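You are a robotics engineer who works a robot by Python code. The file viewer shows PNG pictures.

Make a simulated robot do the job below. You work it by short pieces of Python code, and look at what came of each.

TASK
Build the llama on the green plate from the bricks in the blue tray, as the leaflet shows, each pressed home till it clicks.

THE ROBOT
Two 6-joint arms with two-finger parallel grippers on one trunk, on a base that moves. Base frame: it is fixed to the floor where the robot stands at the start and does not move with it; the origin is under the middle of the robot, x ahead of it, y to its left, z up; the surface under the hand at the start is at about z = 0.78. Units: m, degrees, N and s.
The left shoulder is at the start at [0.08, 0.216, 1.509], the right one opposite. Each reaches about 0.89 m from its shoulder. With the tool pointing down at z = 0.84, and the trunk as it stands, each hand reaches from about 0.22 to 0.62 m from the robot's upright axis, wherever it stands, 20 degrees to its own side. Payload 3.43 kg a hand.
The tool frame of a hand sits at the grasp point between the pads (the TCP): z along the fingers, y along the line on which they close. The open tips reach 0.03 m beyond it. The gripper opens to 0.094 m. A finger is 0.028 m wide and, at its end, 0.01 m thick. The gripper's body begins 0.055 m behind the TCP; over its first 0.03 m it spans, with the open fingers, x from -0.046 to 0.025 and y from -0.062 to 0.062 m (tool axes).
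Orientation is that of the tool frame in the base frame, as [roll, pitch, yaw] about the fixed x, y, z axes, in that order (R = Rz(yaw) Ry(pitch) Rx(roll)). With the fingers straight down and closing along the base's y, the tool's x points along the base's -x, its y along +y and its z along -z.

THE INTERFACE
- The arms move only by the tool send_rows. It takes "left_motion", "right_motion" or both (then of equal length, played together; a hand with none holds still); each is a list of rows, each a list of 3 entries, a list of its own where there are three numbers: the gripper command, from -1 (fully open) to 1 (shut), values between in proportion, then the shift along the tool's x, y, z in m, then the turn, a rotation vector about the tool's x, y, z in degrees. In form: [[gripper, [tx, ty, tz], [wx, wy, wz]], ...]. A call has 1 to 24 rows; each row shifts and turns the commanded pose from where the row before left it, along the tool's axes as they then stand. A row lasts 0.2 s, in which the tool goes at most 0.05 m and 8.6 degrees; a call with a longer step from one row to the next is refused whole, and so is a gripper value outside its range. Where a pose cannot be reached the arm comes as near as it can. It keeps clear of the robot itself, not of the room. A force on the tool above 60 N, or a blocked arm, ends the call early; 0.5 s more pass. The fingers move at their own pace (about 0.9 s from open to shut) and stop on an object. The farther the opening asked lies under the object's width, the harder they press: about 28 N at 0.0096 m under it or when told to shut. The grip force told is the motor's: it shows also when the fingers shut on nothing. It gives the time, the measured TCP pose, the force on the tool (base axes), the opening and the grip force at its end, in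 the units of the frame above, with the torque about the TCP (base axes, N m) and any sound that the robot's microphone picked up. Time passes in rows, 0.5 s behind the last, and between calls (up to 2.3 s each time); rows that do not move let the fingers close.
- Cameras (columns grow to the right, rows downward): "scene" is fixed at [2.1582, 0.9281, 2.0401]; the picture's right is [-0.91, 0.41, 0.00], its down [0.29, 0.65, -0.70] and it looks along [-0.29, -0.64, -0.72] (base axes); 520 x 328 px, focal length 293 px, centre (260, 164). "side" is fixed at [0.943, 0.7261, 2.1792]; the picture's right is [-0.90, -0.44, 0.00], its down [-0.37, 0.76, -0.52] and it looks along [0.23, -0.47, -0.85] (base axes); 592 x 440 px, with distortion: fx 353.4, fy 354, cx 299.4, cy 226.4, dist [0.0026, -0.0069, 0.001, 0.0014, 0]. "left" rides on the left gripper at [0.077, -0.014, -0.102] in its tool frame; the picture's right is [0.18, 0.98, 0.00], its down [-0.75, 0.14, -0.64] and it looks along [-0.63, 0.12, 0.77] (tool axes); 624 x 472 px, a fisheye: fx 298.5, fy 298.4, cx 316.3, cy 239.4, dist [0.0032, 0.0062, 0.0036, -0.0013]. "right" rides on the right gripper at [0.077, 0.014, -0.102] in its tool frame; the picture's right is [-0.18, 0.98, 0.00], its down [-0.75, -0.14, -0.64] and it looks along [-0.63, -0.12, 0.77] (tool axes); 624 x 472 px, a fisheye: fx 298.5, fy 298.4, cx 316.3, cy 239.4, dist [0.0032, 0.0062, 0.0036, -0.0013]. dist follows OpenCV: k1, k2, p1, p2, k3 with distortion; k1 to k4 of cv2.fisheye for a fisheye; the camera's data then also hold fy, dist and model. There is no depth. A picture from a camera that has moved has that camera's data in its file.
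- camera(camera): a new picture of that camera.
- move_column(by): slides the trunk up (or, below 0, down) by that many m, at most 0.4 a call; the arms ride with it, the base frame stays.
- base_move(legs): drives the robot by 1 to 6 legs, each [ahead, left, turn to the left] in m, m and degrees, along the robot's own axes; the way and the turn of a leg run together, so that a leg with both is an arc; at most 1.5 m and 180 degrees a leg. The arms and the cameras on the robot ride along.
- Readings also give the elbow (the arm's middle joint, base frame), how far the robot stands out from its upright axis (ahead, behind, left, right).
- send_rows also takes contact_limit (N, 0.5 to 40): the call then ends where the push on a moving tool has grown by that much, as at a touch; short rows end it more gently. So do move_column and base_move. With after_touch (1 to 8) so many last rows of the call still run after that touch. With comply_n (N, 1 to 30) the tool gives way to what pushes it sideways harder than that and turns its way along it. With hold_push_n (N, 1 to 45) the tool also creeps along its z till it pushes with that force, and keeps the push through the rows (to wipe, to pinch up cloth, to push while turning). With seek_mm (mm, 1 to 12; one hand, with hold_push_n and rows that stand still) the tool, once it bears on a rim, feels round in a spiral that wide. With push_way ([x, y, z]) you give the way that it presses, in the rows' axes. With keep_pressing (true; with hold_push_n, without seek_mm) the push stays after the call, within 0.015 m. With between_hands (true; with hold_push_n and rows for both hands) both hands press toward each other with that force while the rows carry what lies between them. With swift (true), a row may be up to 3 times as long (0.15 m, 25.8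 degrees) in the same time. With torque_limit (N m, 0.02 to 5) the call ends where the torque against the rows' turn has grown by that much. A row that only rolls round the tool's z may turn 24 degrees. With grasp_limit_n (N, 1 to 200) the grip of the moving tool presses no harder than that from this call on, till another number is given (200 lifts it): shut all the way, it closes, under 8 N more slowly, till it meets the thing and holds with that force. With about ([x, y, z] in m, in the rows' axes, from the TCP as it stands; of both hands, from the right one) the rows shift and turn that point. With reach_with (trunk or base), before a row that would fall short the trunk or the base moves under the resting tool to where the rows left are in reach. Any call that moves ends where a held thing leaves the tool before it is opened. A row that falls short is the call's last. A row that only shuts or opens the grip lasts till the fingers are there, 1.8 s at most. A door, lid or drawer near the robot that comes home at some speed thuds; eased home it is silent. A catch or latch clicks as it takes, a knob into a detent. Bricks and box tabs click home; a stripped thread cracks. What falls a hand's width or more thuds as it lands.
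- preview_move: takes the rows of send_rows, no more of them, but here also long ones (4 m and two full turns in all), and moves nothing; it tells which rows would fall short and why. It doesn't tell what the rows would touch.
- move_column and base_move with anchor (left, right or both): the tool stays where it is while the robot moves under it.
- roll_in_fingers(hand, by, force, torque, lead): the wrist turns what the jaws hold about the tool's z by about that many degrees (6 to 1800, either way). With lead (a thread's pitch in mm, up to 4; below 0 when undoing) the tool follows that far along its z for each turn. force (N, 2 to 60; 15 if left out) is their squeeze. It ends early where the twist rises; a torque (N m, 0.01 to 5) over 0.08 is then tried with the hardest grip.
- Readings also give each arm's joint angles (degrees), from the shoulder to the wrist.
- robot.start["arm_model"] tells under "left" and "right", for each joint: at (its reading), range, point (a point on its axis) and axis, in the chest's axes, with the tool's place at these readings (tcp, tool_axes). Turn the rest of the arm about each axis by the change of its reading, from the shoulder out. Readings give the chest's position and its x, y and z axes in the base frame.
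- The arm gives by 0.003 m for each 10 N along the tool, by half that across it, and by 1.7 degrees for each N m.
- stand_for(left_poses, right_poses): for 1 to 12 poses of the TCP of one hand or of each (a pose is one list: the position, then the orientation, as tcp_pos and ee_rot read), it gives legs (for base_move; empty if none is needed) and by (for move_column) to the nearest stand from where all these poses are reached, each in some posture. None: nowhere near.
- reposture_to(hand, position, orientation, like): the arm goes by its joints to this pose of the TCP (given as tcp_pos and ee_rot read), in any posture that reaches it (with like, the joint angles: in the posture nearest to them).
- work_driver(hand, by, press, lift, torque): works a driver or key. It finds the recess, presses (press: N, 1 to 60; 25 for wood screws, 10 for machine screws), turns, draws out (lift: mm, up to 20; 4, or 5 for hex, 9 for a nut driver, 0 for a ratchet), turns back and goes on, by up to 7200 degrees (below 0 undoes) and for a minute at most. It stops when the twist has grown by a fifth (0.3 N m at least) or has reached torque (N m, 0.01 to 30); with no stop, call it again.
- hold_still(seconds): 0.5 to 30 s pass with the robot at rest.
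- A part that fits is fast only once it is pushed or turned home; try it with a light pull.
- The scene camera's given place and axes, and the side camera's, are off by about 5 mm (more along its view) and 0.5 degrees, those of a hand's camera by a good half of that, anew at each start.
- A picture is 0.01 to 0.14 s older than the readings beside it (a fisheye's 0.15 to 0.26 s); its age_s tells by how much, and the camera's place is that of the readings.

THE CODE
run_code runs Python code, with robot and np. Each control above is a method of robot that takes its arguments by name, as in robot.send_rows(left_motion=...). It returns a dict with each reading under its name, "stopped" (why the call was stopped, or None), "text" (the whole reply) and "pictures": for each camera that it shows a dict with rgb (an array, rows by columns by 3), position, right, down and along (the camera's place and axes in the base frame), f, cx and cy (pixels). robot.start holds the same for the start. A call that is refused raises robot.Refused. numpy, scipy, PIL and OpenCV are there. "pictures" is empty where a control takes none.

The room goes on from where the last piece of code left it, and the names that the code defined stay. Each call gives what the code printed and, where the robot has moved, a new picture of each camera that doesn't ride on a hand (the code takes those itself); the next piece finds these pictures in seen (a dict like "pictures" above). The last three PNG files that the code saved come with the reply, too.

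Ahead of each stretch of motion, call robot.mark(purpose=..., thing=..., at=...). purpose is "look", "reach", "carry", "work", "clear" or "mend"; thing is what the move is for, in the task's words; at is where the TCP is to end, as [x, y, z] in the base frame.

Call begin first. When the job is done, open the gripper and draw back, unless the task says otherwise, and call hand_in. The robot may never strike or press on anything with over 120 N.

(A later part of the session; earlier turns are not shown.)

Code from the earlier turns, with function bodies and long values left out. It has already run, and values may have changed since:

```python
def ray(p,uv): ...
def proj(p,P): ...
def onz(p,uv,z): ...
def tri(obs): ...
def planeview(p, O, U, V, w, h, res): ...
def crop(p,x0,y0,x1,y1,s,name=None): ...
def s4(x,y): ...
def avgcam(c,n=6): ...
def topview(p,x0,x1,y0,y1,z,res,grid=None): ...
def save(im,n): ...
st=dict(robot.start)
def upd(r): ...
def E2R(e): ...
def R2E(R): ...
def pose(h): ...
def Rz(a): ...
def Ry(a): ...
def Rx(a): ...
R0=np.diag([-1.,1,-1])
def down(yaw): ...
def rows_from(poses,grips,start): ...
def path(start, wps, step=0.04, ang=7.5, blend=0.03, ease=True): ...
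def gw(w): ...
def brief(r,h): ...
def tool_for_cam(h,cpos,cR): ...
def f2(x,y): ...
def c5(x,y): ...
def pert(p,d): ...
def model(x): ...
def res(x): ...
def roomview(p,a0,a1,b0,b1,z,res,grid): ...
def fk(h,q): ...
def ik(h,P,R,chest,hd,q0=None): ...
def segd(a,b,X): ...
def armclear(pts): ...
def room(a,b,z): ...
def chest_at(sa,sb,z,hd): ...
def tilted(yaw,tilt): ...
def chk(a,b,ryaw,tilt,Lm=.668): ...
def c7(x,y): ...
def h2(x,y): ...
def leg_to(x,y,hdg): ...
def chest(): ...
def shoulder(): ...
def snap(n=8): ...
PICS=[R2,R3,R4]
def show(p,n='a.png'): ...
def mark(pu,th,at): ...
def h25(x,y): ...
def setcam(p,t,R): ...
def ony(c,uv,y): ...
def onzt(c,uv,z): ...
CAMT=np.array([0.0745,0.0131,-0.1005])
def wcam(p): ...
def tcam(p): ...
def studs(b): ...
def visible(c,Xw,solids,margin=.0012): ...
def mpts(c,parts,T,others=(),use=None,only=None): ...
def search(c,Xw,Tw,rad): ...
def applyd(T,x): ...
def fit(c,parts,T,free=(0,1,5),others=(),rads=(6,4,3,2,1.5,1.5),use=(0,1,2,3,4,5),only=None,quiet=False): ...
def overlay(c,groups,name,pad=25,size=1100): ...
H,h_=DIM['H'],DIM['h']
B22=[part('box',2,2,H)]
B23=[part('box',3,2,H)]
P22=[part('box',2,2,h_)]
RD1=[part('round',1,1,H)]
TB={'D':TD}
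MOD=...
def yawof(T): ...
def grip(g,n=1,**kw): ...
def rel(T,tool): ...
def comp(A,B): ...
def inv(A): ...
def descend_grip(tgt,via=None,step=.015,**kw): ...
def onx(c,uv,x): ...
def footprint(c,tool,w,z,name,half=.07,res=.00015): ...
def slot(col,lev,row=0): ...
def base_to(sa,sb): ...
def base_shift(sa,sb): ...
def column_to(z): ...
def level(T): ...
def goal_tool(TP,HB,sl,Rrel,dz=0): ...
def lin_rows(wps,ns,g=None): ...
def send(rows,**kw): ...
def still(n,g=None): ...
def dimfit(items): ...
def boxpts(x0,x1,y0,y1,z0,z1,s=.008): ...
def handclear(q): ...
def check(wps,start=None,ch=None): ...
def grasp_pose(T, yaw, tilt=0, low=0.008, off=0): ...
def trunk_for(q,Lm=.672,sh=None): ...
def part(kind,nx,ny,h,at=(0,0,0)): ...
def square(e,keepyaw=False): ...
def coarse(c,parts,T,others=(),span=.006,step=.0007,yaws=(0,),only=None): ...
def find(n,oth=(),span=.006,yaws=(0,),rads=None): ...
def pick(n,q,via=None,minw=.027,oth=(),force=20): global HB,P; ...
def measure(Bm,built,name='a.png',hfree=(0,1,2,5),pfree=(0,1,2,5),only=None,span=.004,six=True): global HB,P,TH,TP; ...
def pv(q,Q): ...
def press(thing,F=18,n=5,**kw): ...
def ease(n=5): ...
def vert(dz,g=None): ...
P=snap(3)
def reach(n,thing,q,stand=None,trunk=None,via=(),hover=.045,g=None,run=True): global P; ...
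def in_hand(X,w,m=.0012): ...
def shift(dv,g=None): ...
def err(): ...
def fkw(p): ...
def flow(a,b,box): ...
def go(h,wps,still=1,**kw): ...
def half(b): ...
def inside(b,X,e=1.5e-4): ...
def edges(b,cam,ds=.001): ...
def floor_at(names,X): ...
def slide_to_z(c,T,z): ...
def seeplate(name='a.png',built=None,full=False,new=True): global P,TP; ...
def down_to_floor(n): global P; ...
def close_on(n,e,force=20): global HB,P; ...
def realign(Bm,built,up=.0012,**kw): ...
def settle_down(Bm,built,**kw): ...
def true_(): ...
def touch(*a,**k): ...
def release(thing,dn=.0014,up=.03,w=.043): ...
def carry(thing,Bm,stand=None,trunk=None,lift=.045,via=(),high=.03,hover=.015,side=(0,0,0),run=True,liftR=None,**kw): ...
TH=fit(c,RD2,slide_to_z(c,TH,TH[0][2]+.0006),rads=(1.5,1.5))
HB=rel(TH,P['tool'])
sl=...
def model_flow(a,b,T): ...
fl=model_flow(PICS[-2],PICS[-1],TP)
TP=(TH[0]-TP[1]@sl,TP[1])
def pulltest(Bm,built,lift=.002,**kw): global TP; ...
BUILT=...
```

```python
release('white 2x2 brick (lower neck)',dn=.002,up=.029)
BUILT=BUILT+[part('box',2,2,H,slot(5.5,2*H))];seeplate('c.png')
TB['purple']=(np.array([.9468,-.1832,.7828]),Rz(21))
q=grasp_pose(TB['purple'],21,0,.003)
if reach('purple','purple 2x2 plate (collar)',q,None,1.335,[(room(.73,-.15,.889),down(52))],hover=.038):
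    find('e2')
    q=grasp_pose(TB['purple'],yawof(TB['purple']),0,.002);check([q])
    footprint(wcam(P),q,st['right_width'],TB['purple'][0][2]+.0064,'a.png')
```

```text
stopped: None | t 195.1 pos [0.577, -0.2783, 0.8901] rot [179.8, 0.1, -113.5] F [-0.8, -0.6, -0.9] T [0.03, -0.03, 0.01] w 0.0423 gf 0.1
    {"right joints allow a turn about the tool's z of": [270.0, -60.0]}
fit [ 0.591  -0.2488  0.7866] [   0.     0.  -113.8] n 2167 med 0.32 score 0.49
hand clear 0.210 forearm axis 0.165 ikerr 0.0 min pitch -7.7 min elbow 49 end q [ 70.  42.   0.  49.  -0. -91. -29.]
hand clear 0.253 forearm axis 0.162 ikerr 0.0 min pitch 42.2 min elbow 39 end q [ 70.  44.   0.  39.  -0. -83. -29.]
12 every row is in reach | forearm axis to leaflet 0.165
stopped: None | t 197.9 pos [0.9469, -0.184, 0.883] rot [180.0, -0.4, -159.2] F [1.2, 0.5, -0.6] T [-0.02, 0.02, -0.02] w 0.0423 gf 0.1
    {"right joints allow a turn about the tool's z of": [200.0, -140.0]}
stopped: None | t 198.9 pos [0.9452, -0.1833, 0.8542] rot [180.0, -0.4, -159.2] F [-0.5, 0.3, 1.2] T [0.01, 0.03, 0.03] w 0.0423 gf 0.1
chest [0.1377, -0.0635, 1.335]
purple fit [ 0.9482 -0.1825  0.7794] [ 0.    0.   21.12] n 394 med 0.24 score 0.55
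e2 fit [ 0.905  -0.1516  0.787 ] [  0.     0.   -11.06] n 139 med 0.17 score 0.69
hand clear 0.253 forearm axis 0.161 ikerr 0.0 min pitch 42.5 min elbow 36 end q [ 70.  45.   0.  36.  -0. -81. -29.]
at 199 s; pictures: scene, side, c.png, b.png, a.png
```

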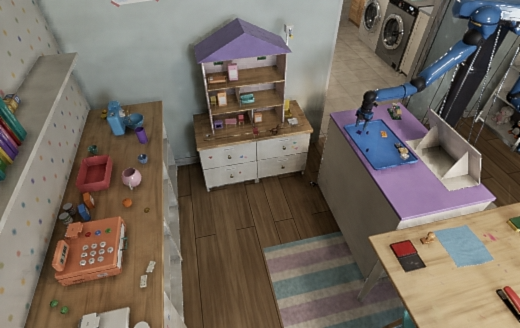

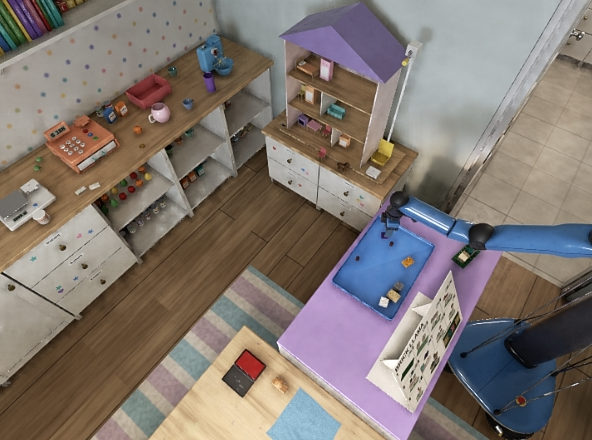

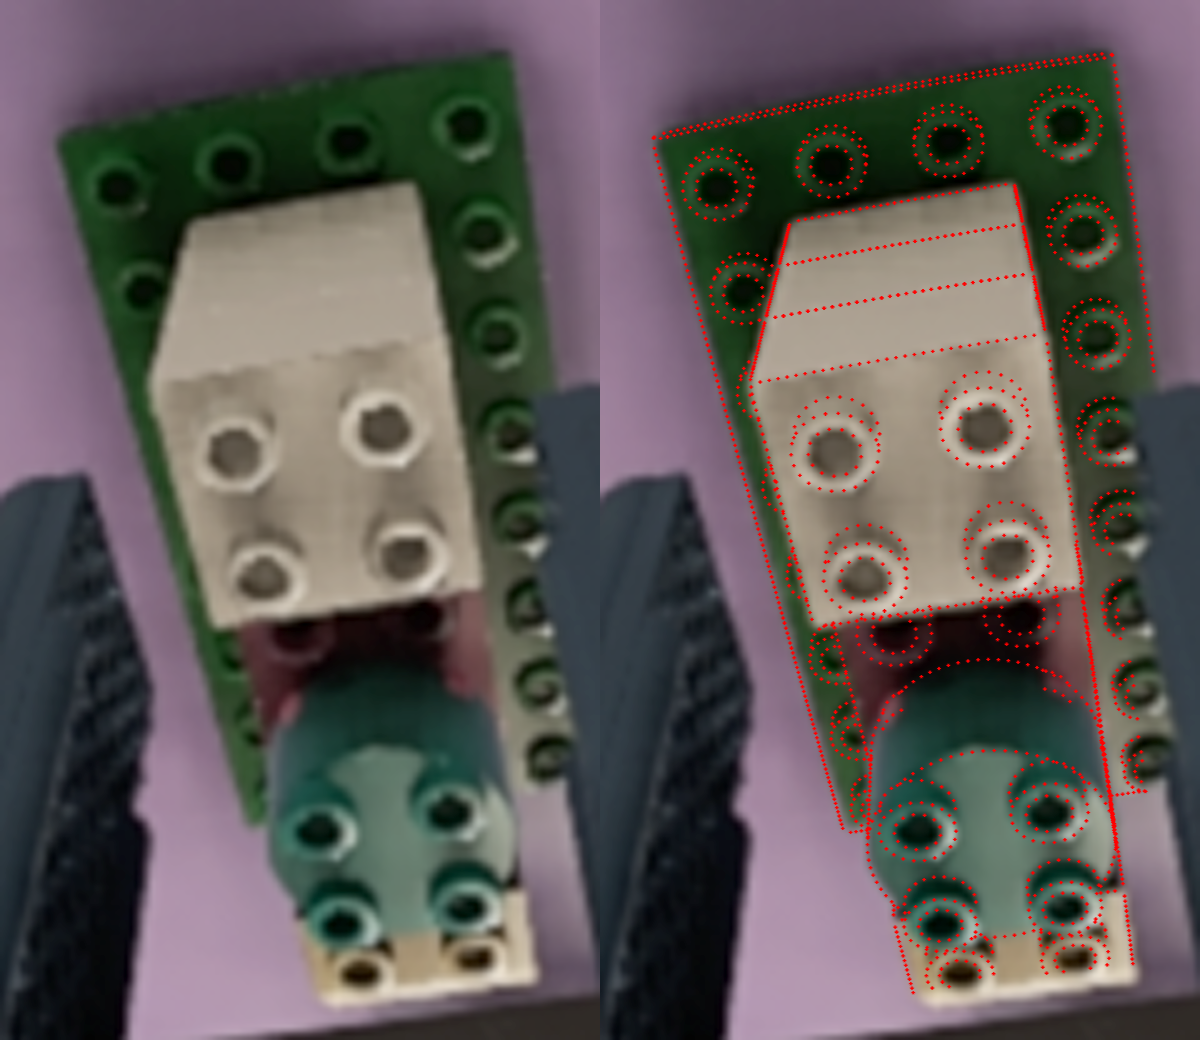

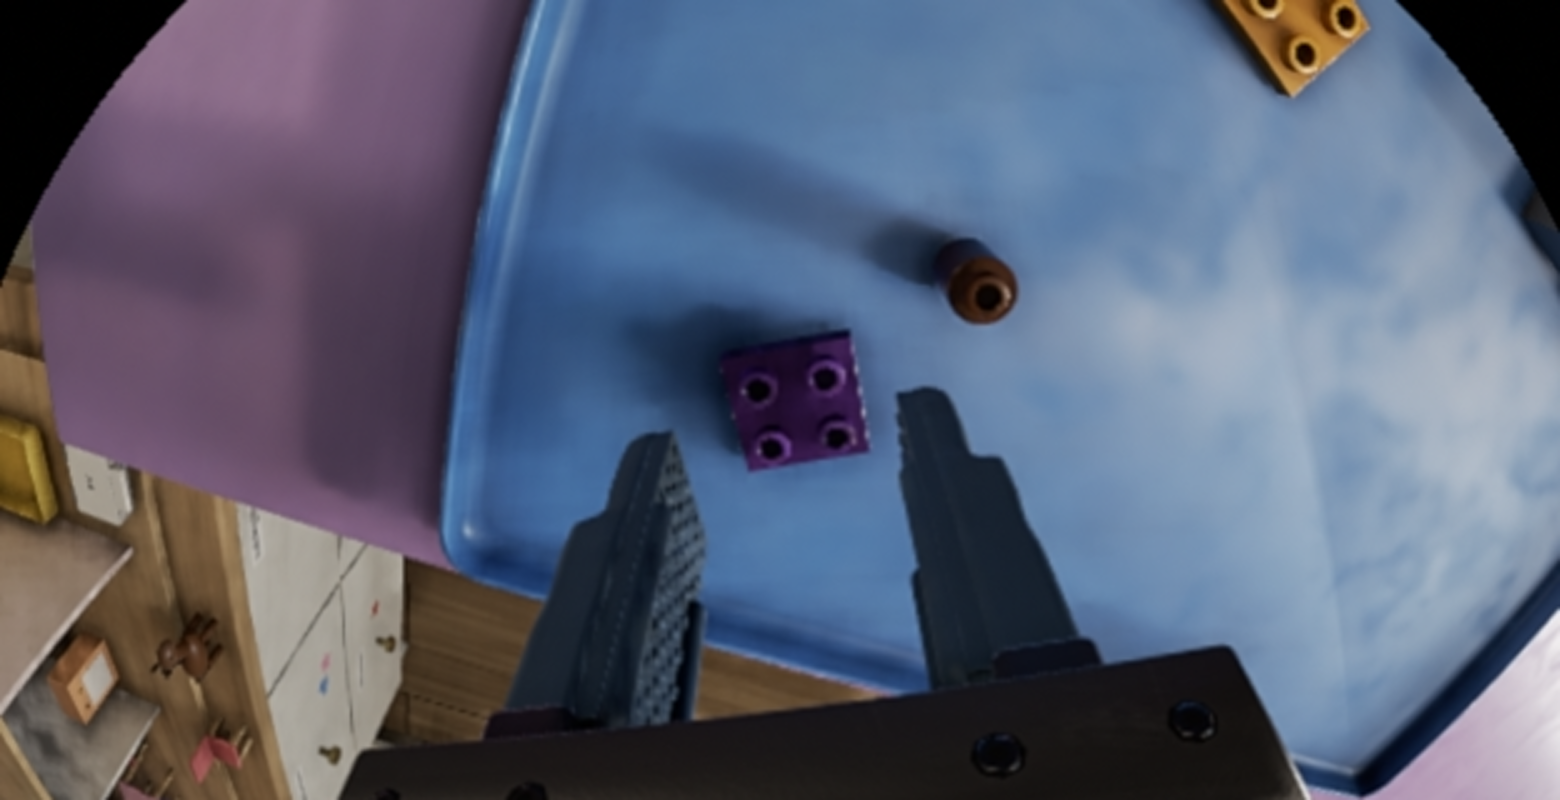

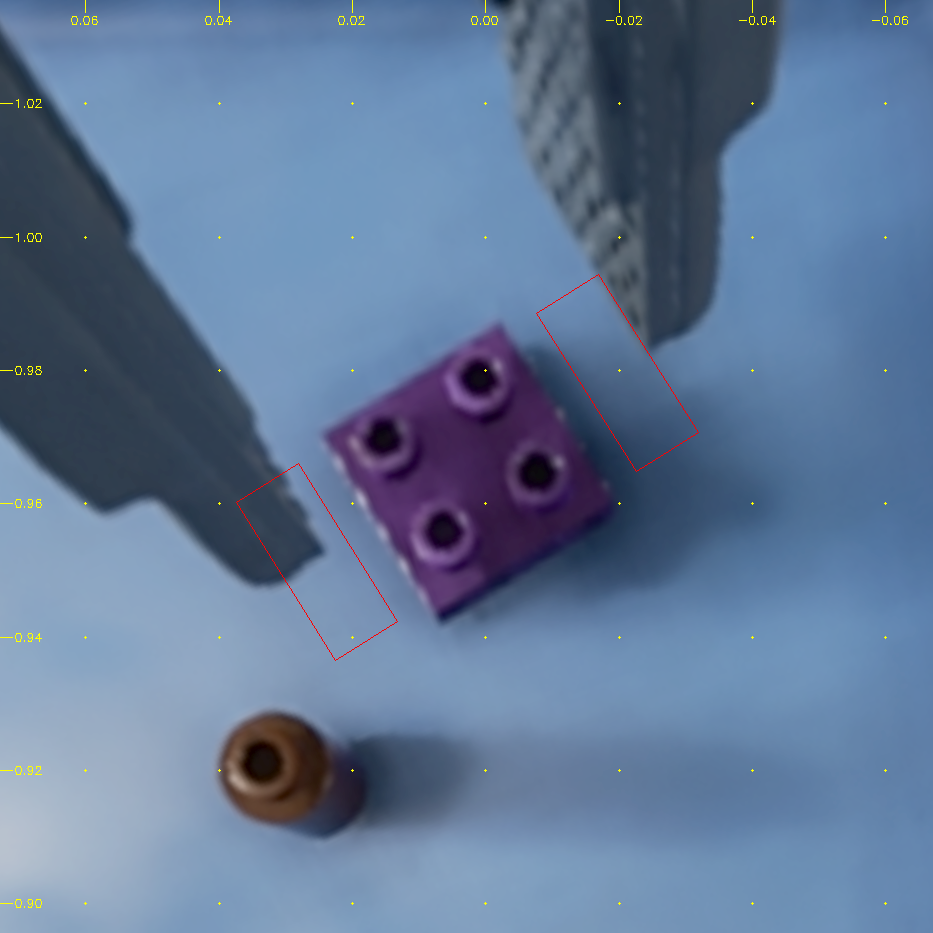

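```python
import inspect
for k in TB: print(k,TB[k][0].round(4),R2E(TB[k][1]).round(1))
print(TP[0],R2E(TP[1]))
for b in BUILT: print(b)
print(P22,B23,RD1)
```

```text
D [ 0.8438 -0.2179  0.7805] [ 0.   0.  45.5]
C [ 0.9988 -0.0796  0.783 ] [ 0.   0.  54.2]
A [0.8489 0.1232 0.7831] [ 0.  0. 94.]
tan [0.8212 0.0804 0.7824] [  0.    0.  -16.1]
grey [0.817  0.0324 0.7827] [ 0.   0.  76.4]
pink [0.9694 0.0344 0.7814] [ 0.  0. 40.]
purple [ 0.9482 -0.1825  0.7794] [ 0.   0.  21.1]
slope [ 0.9429 -0.0537  0.7824] [  0.    0.  159.4]
teal [ 0.7936 -0.2131  0.782 ] [ 0.   0.  28.7]
e1 [ 1.0158 -0.0153  0.7839] [  0.    0.  -11.1]
e2 [ 0.905  -0.1516  0.787 ] [  0.    0.  -11.1]
orange [ 0.8134 -0.1001  0.7826] [ 0.   0.  60.1]
B [0.9038 0.1145 0.7815] [ 0.   0.  78.1]
body [0.8888 0.032  0.7807] [ 0.   0.  91.8]
[ 0.591  -0.2488  0.784 ] [   0.        0.     -113.7988]
{'kind': 'box', 'nx': 8, 'ny': 4, 'h': 0.003, 'at': array([ 0.   ,  0.   , -0.003])}
{'kind': 'box', 'nx': 2, 'ny': 2, 'h': 0.0192, 'at': array([0.032, 0.   , 0.   ])}
{'kind': 'box', 'nx': 2, 'ny': 2, 'h': 0.0192, 'at': array([-0.032,  0.   ,  0.   ])}
{'kind': 'box', 'nx': 6, 'ny': 2, 'h': 0.0192, 'at': array([0.    , 0.    , 0.0192])}
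{'kind': 'slope', 'nx': 2, 'ny': 2, 'h': 0.0192, 'at': array([-0.048 ,  0.    ,  0.0384])}
{'kind': 'box', 'nx': 3, 'ny': 2, 'h': 0.0064, 'at': array([-0.008 ,  0.    ,  0.0384])}
{'kind': 'round', 'nx': 2, 'ny': 2, 'h': 0.0192, 'at': array([-0.016 ,  0.    ,  0.0448])}
{'kind': 'box', 'nx': 2, 'ny': 2, 'h': 0.0192, 'at': array([0.032 , 0.    , 0.0384])}
[{'kind': 'box', 'nx': 2, 'ny': 2, 'h': 0.0064, 'at': array([0., 0., 0.])}] [{'kind': 'box', 'nx': 3, 'ny': 2, 'h': 0.0192, 'at': array([0., 0., 0.])}] [{'kind': 'round', 'nx': 1, 'ny': 1, 'h': 0.0192, 'at': array([0., 0., 0.])}]
at 199 s; pictures: none, as the robot has not moved
```

```python
P=snap();c=wcam(P);T=find('purple');TB['purple']=slide_to_z(c,T,.7828);print(TB['purple'][0],pose('right')[0],st['right_width'])
overlay(c,[(MOD['purple'],T)],'a.png',40)
footprint(c,grasp_pose(TB['purple'],21.1,0,0),st['right_width'],.7828,'b.png')
```

```text
purple fit [ 0.9482 -0.1825  0.7795] [ 0.    0.   21.11] n 394 med 0.23 score 0.55
[ 0.9466 -0.1828  0.7828] [ 0.9452 -0.1833  0.8542] 0.0423
at 199 s; pictures: a.png, b.png
```

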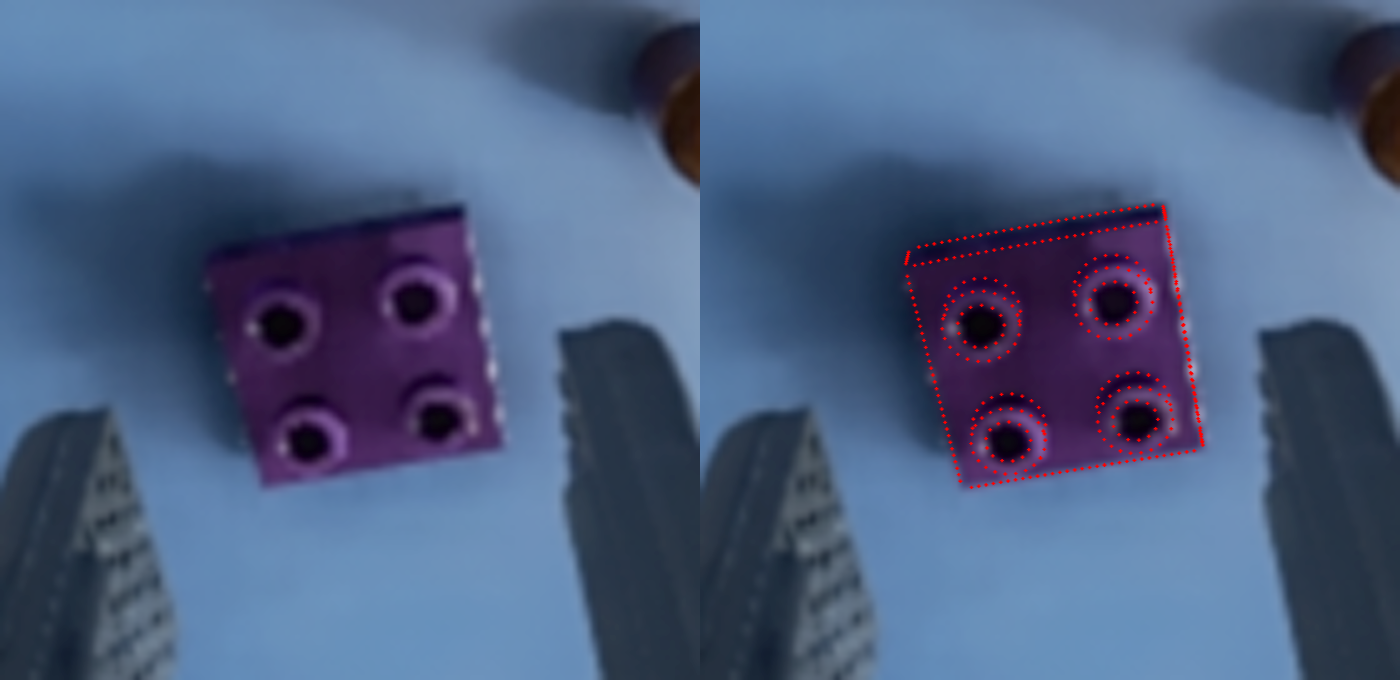

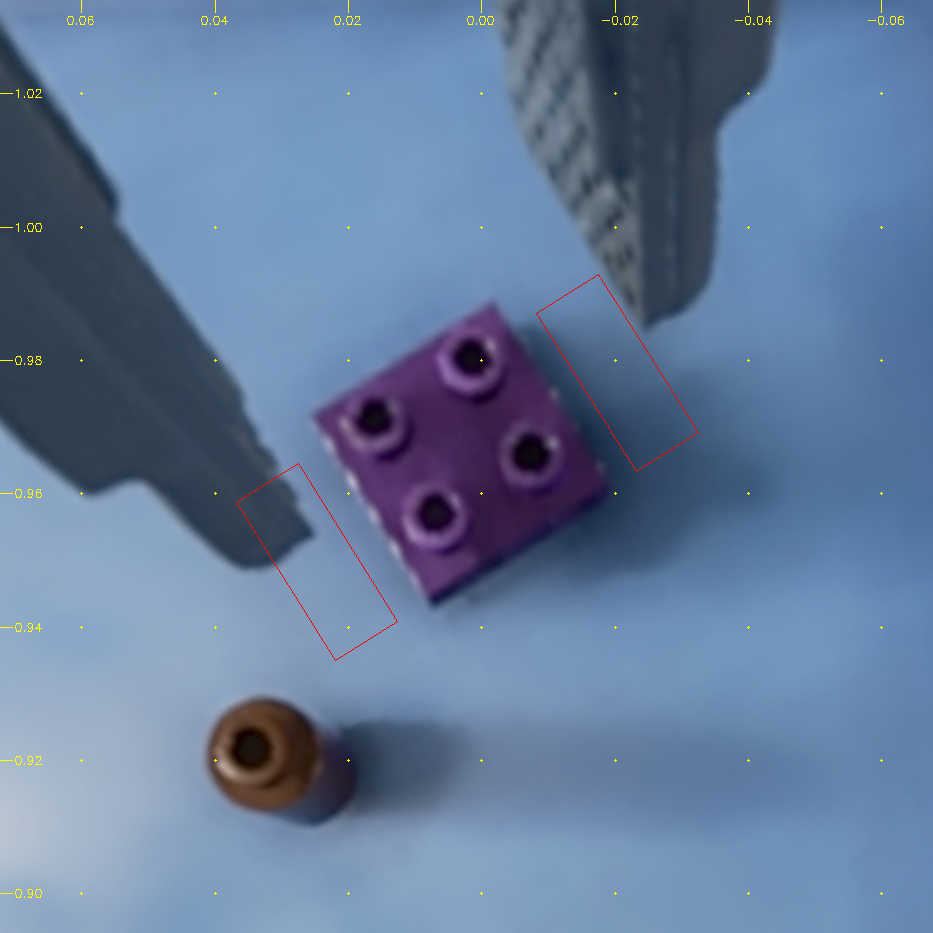

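```python
e=down_to_floor('purple')
```

```text
stopped: None | t 202.6 pos [0.9463, -0.1839, 0.8144] rot [179.9, 0.4, -158.7] F [0.1, 0.6, -0.2] T [0.02, 0.0, -0.03] w 0.0423 gf 0.1
    {'left_mean force': [-0.14, 0.21, 0.1], 'right_mean force': [0.0, -0.22, 0.1], "right joints allow a turn about the tool's z of": [200.0, -140.0], 'a touch in row 12; it went on from row 13': ''}
purple fit [ 0.948  -0.1831  0.7801] [ 0.    0.   21.26] n 395 med 0.29 score 0.30
between fingers [-1.6447  0.0365 34.321 ] [-0.1003  0.3999 -0.0449]
at 203 s; pictures: scene, side, a.png
```

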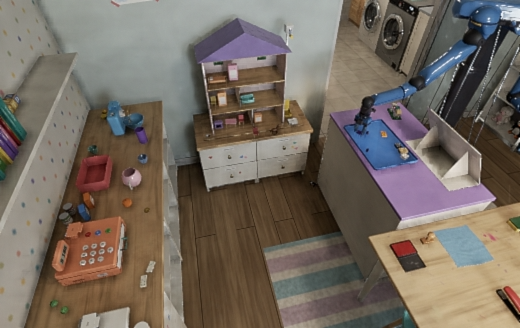

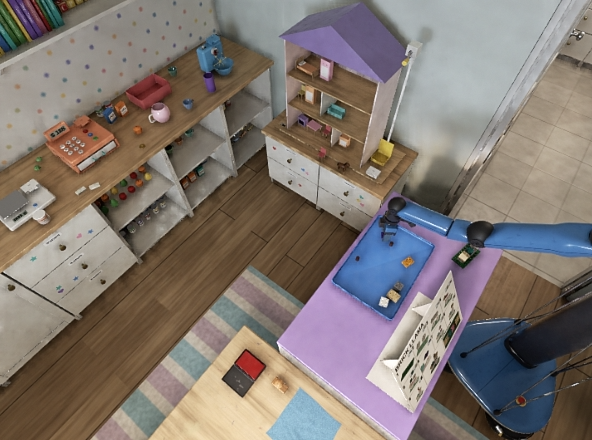

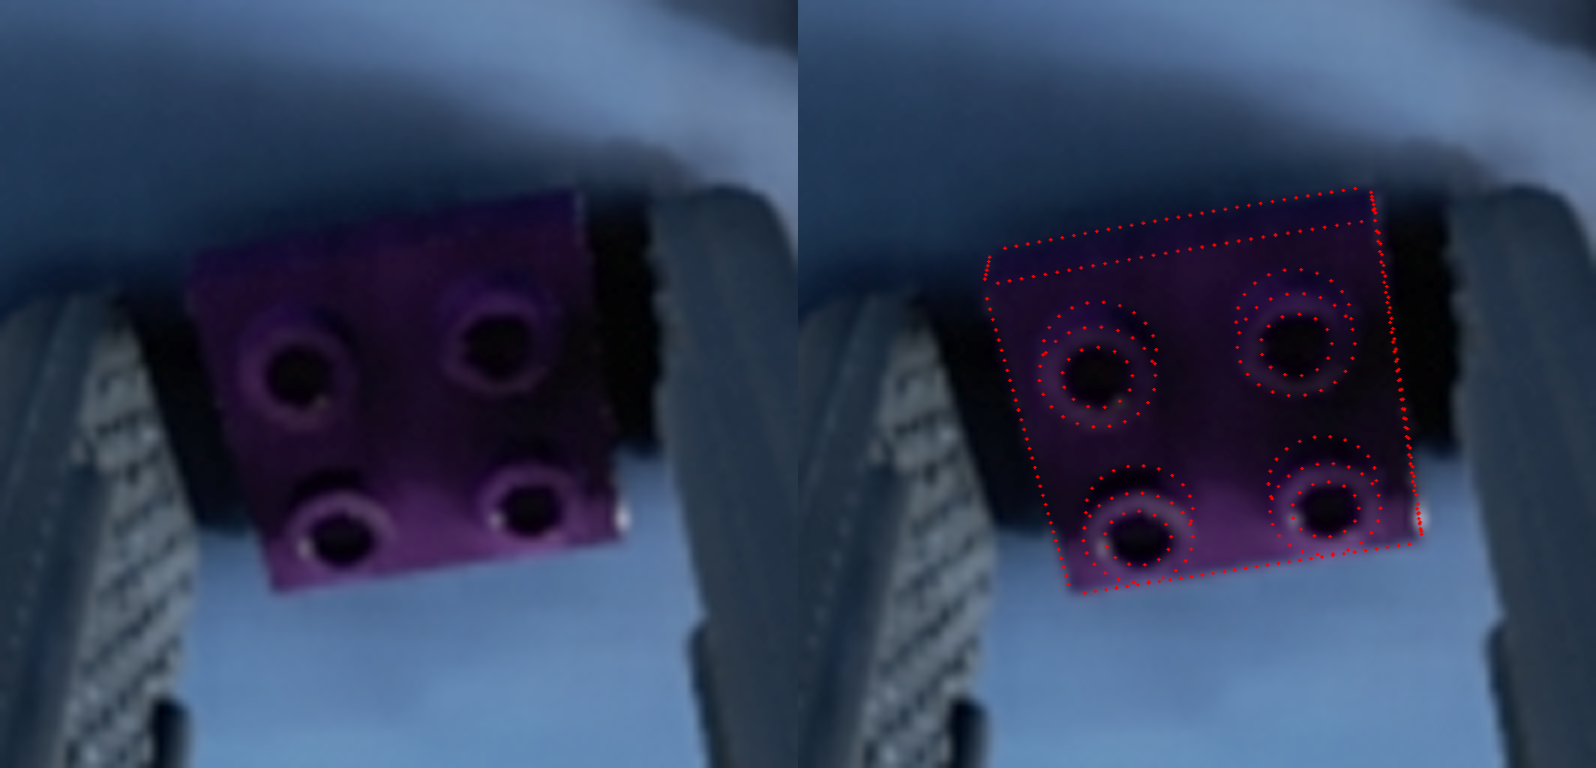

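```python
print(close_on('purple',e))
sl=slot(5.5,3*H);Rrel=Rz(180)
g=goal_tool(TP,HB,sl,Rrel);print(g[0],yawof((0,g[1]@R0)))
carry('purple plate',P22,None,1.39,via=[(room(.73,-.155,.905),down(50))],run=False)
```

```text
stopped: None | t 204.1 pos [0.946, -0.1841, 0.8146] rot [179.9, 0.4, -158.7] F [0.0, 0.2, 0.3] T [0.02, 0.01, 0.02] w 0.0315 gf 16.8
    {'left_mean force': [-0.19, 0.07, 0.12], 'right_mean force': [-0.04, -0.27, 0.61], "right joints allow a turn about the tool's z of": [200.0, -140.0]}
fit [ 0.948  -0.1837  0.7799] [ 0.1   0.   21.32] n 273 med 0.29 score 0.31
in hand [-1.7431 -0.3554 34.7195] [0.0001 0.4    0.0191]
False
[ 0.577  -0.2798  0.8763] 66.1820488789358
hand clear 0.213 forearm axis 0.173 ikerr 0.0 min pitch -10.9 min elbow 49 end q [ 102.  -11.    0.  120.    0. -109. -107.]
hand clear 0.257 forearm axis 0.283 ikerr 0.0 min pitch -11.6 min elbow 116 end q [ 102.  -12.    0.  116.    0. -105. -107.]
at 204 s; pictures: scene, side, b.png
```

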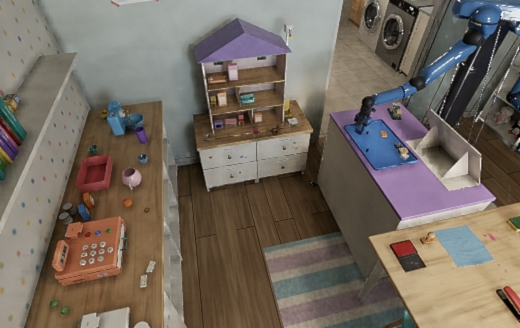

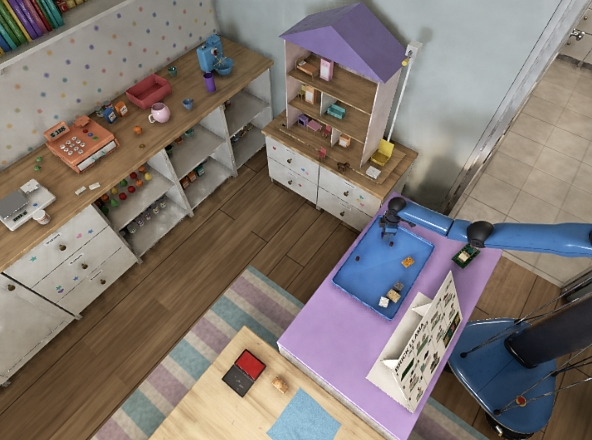

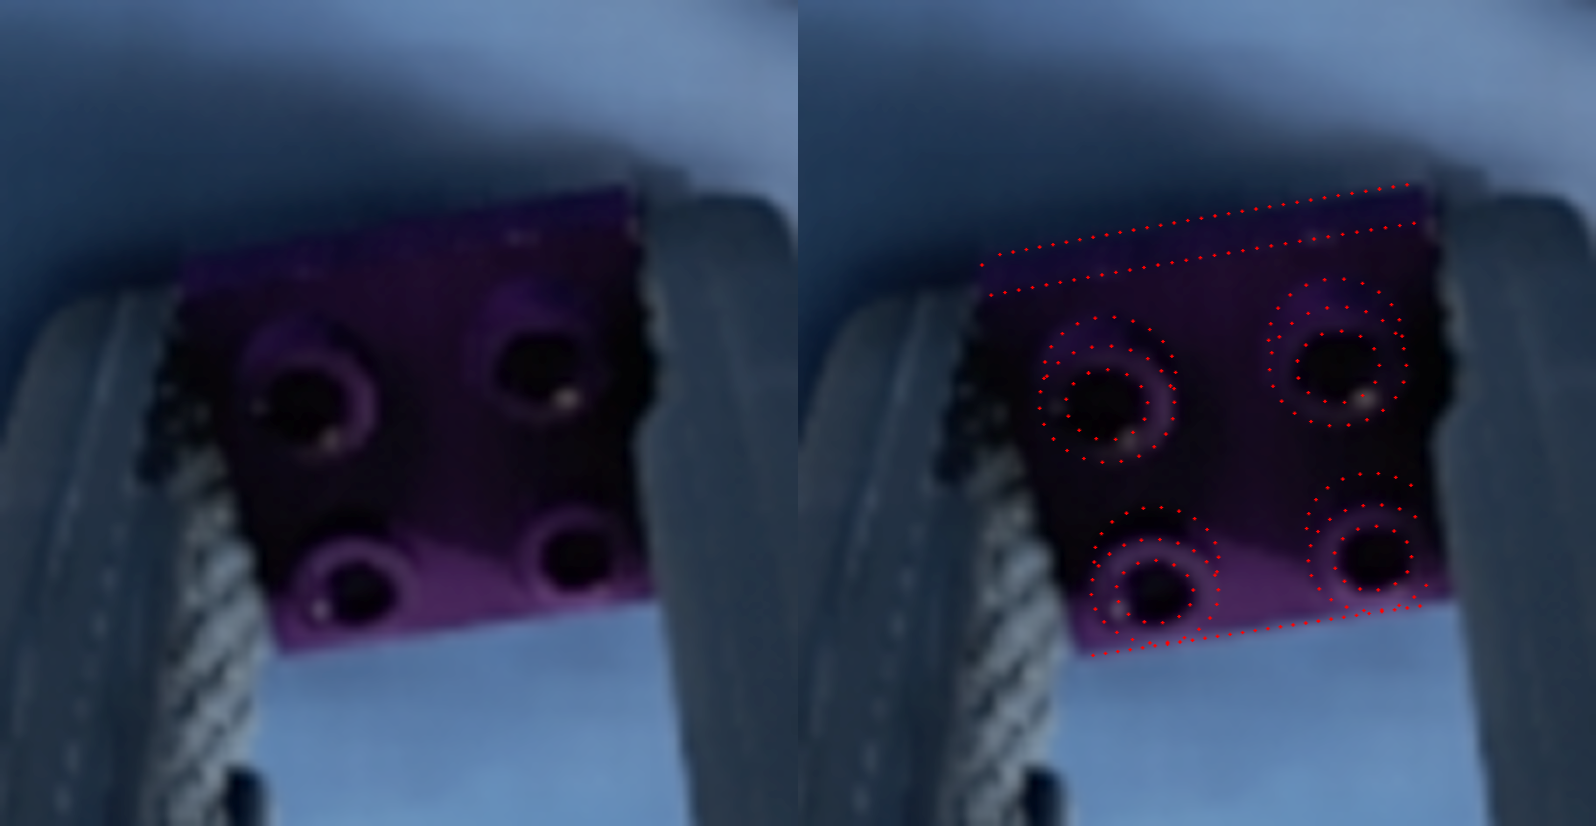

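```python
def hb_depth(HB,z,hm=.008):
    m=HB[0]+HB[1]@[0,0,hm];d=m-CAMT;return HB[0]+d*(z-HB[0][2])/d[2],HB[1]
HB=hb_depth(HB,.0332);print(HB[0]*1000)
carry('purple plate',P22,None,1.39,via=[(room(.73,-.155,.905),down(50))],hover=.011,hfree=(0,1,5))
```

```text
[-0.8319 -0.1947 33.2   ]
hand clear 0.213 forearm axis 0.173 ikerr 0.0 min pitch -11.1 min elbow 49 end q [ 102.  -11.    0.  119.    0. -108. -107.]
hand clear 0.256 forearm axis 0.283 ikerr 0.0 min pitch -11.7 min elbow 116 end q [ 102.  -12.    0.  116.    0. -104. -107.]
stopped: None | t 205.4 pos [0.9463, -0.1844, 0.868] rot [180.0, 0.4, -158.7] F [-0.2, 0.0, 0.0] T [0.0, 0.03, 0.02] w 0.0315 gf 16.2
chest [0.1389, -0.0637, 1.3897]
12 every row is in reach | forearm axis to leaflet 0.172
stopped: None | t 208.4 pos [0.5776, -0.2773, 0.8875] rot [179.9, 0.3, -113.9] F [-0.5, -0.2, 0.5] T [-0.01, 0.02, -0.04] w 0.0315 gf 16.6
    {'left_mean force': [0.23, 0.25, 0.17], 'right_mean force': [-0.1, 0.13, -0.29], "right joints allow a turn about the tool's z of": [270.0, -60.0]}
fit [ 0.5783 -0.2762  0.8543] [ 0.1   0.1  66.02] n 283 med 0.26 score 0.56
fit [ 0.5783 -0.2759  0.8539] [ 0.85  0.11 66.32] n 277 med 0.25 score 0.57
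fit [ 0.5914 -0.2478  0.7838] [   0.      0.   -113.58] n 1336 med 0.29 score 0.52
fit [ 0.5913 -0.248   0.7836] [  -0.05   -0.34 -113.61] n 1337 med 0.29 score 0.53
in hand [-1.1122 -0.2084 33.2014] [-0.0004  0.3999 -0.0843] | off slot mm [-0.7251 -0.717  12.9407] [-0.1   -0.1   -0.402]
at 208 s; pictures: scene, side, a.png
```

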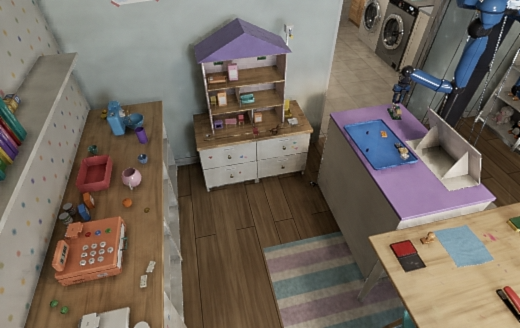

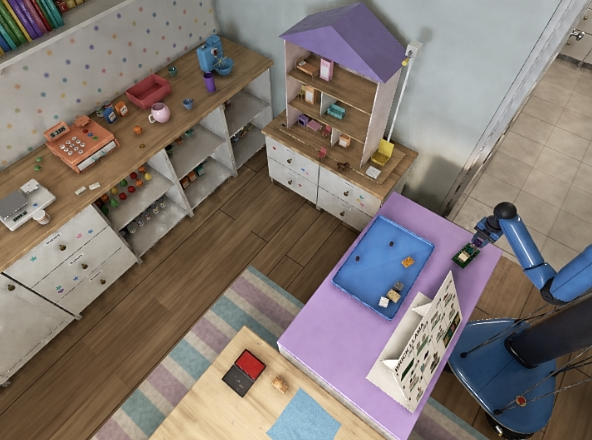

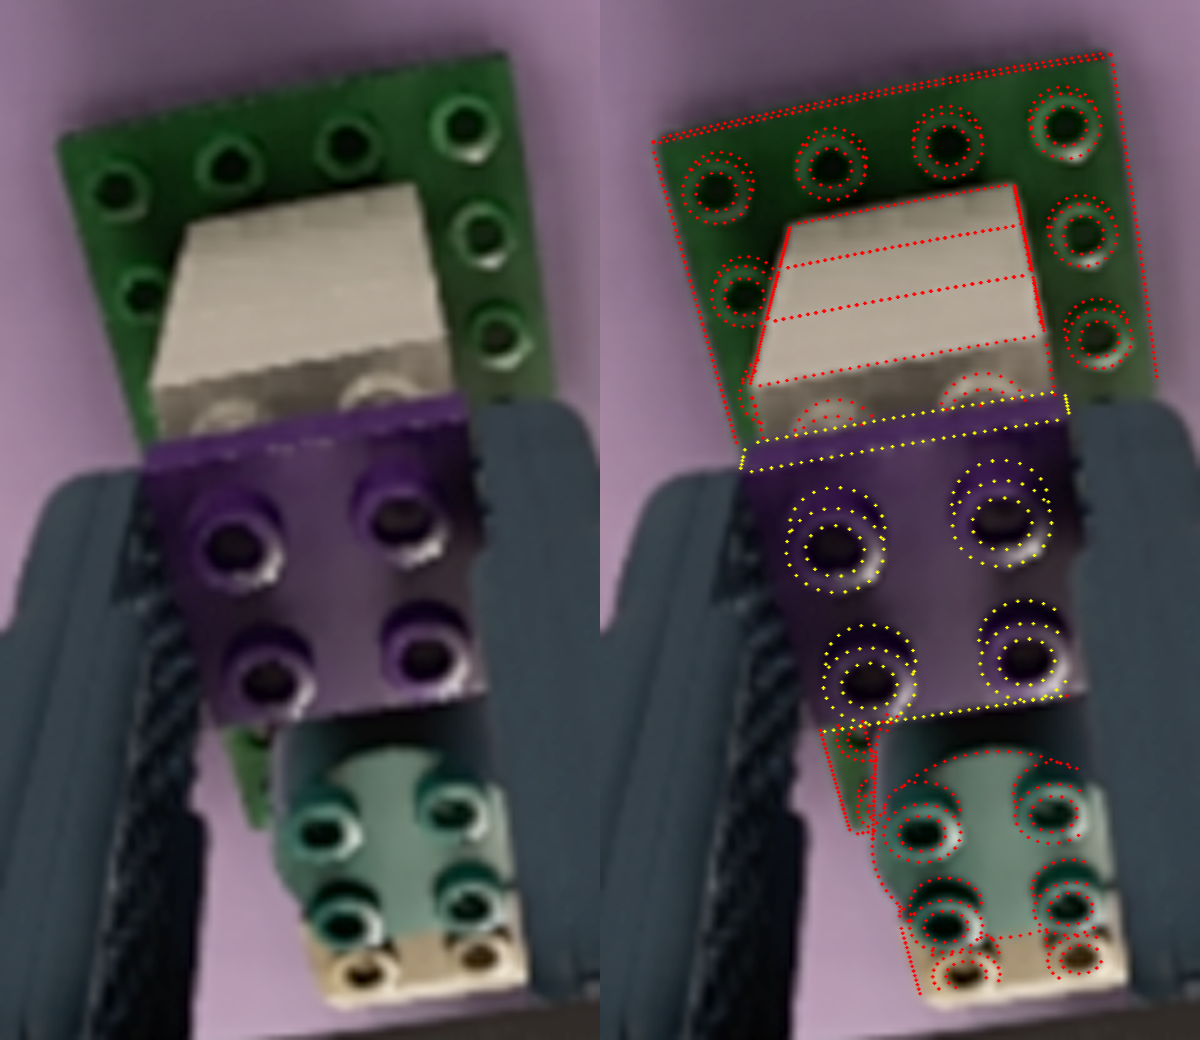

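```python
if touch(P22,BUILT,hfree=(0,1,5)):
    r=press('purple plate',21,6);print(r.get('heard'));measure(P22,BUILT,span=.002,hfree=(0,1,5))
```

```text
stopped: stopped in row 8 (right hand): the force on the tool changed by as much as was asked; the commanded pose now lies on the row's line, as far along as the tool got | t 210.4 pos [0.5773, -0.279, 0.8785] rot [-179.8, 0.7, -113.6] F [0.8, -0.1, 0.7] T [0.01, -0.02, -0.04] w 0.0315 gf 16.8
    {"right joints allow a turn about the tool's z of": [280.0, -60.0], 'stopped in row 8 (right hand)': "the force on the tool changed by as much as was asked; the commanded pose now lies on the row's line, as far along as the tool got"}
fit [ 0.5782 -0.2777  0.8453] [-0.2  -0.3  66.42] n 282 med 0.27 score 0.54
fit [ 0.5908 -0.2487  0.7845] [   0.      0.   -113.64] n 1215 med 0.29 score 0.49
in hand [-1.1217 -0.2468 33.2017] [0.0009 0.3995 0.0212] | off slot mm [-0.3221  0.1644  3.2253] [0.1994 0.3004 0.0563]
stopped: None | t 211.8 pos [0.5784, -0.2799, 0.8753] rot [-179.9, 0.6, -113.6] F [-0.4, 1.0, 20.3] T [0.1, 0.14, 0.01] w 0.0312 gf 27.5
    {'left_mean force': [0.13, 0.08, -0.06], 'right_mean force': [-0.14, 1.04, 14.66], "right joints allow a turn about the tool's z of": [280.0, -60.0], 'heard': 'click'}
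click
fit [ 0.5793 -0.2786  0.8421] [-0.1  -0.2  66.43] n 277 med 0.27 score 0.58
fit [ 0.5795 -0.2781  0.8412] [ 0.32 -0.56 66.59] n 271 med 0.25 score 0.61
fit [ 0.5918 -0.2496  0.7846] [   0.      0.   -113.66] n 1194 med 0.30 score 0.46
fit [ 0.5917 -0.2497  0.7842] [  -0.3    -0.46 -113.64] n 1213 med 0.29 score 0.51
in hand [-1.1589 -0.2157 33.202 ] [0.001  0.3995 0.0281] | off slot mm [-0.3871  0.1342 -0.0493] [0.0993 0.2005 0.0872]
at 212 s; pictures: scene, side, a.png
```

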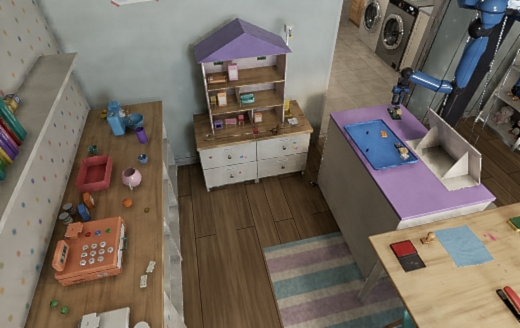

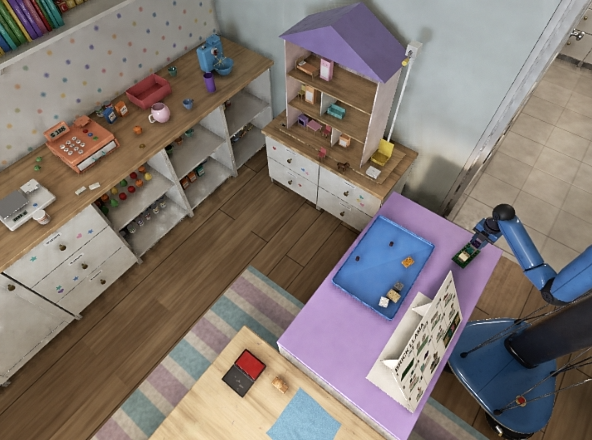

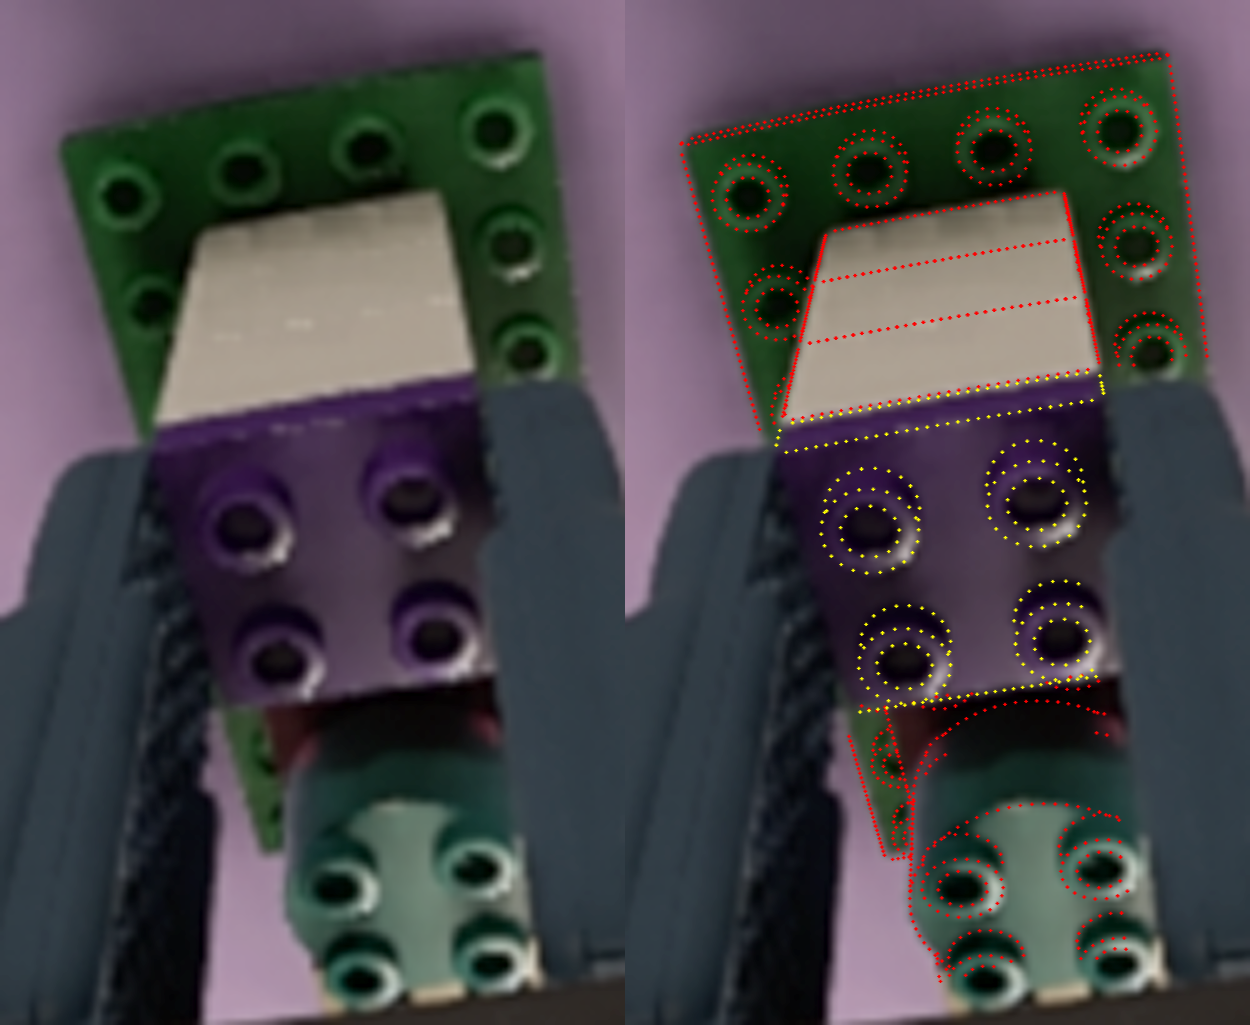

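```python
if pulltest(P22,BUILT,hfree=(0,1,5)):
    release('purple plate',dn=pulltest.rise,up=.03,w=.043);BUILT+=[part('box',2,2,h_,sl)];seeplate('b.png')
```

```text
stopped: None | t 212.8 pos [0.5784, -0.2799, 0.8755] rot [-179.9, 0.5, -113.6] F [-0.5, 0.6, 1.5] T [-0.08, 0.05, 0.06] w 0.0312 gf 27.5
    {'left_mean force': [0.01, -0.05, -0.2], 'right_mean force': [-0.29, 0.44, 5.88], "right joints allow a turn about the tool's z of": [280.0, -60.0]}
stopped: None | t 213.5 pos [0.5768, -0.2786, 0.8755] rot [180.0, 0.5, -113.6] F [-0.3, 0.1, -0.3] T [-0.01, 0.04, -0.03] w 0.0312 gf 27.4
    {'left_mean force': [-0.17, 0.2, -0.36], 'right_mean force': [0.04, 0.28, -0.14], "right joints allow a turn about the tool's z of": [280.0, -60.0]}
fit [ 0.5776 -0.2774  0.8423] [ 0.   -0.1  66.42] n 278 med 0.28 score 0.58
fit [ 0.5901 -0.2484  0.7847] [   0.      0.   -113.71] n 1191 med 0.31 score 0.46
in hand [-1.1598 -0.2205 33.202 ] [0.0009 0.3995 0.0182] | off slot mm [-0.4564  0.1863 -0.0136] [-0.0007  0.1005  0.1257]
pull: brick moved 0.04 mm on the model, hand rose 0.0 mm, Fz -0.1 flow [ 0.0078 -0.081 ]
stopped: None | t 215.1 pos [0.5779, -0.2783, 0.9041] rot [-179.8, 0.5, -113.6] F [-0.3, 0.3, -0.5] T [0.01, -0.01, -0.02] w 0.0432 gf 0.1
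    {"right joints allow a turn about the tool's z of": [280.0, -60.0]}
fit [ 0.5907 -0.2486  0.7864] [   0.      0.   -113.69] n 2377 med 0.35 score 0.48
at 215 s; pictures: scene, side, a.png, b.png
```

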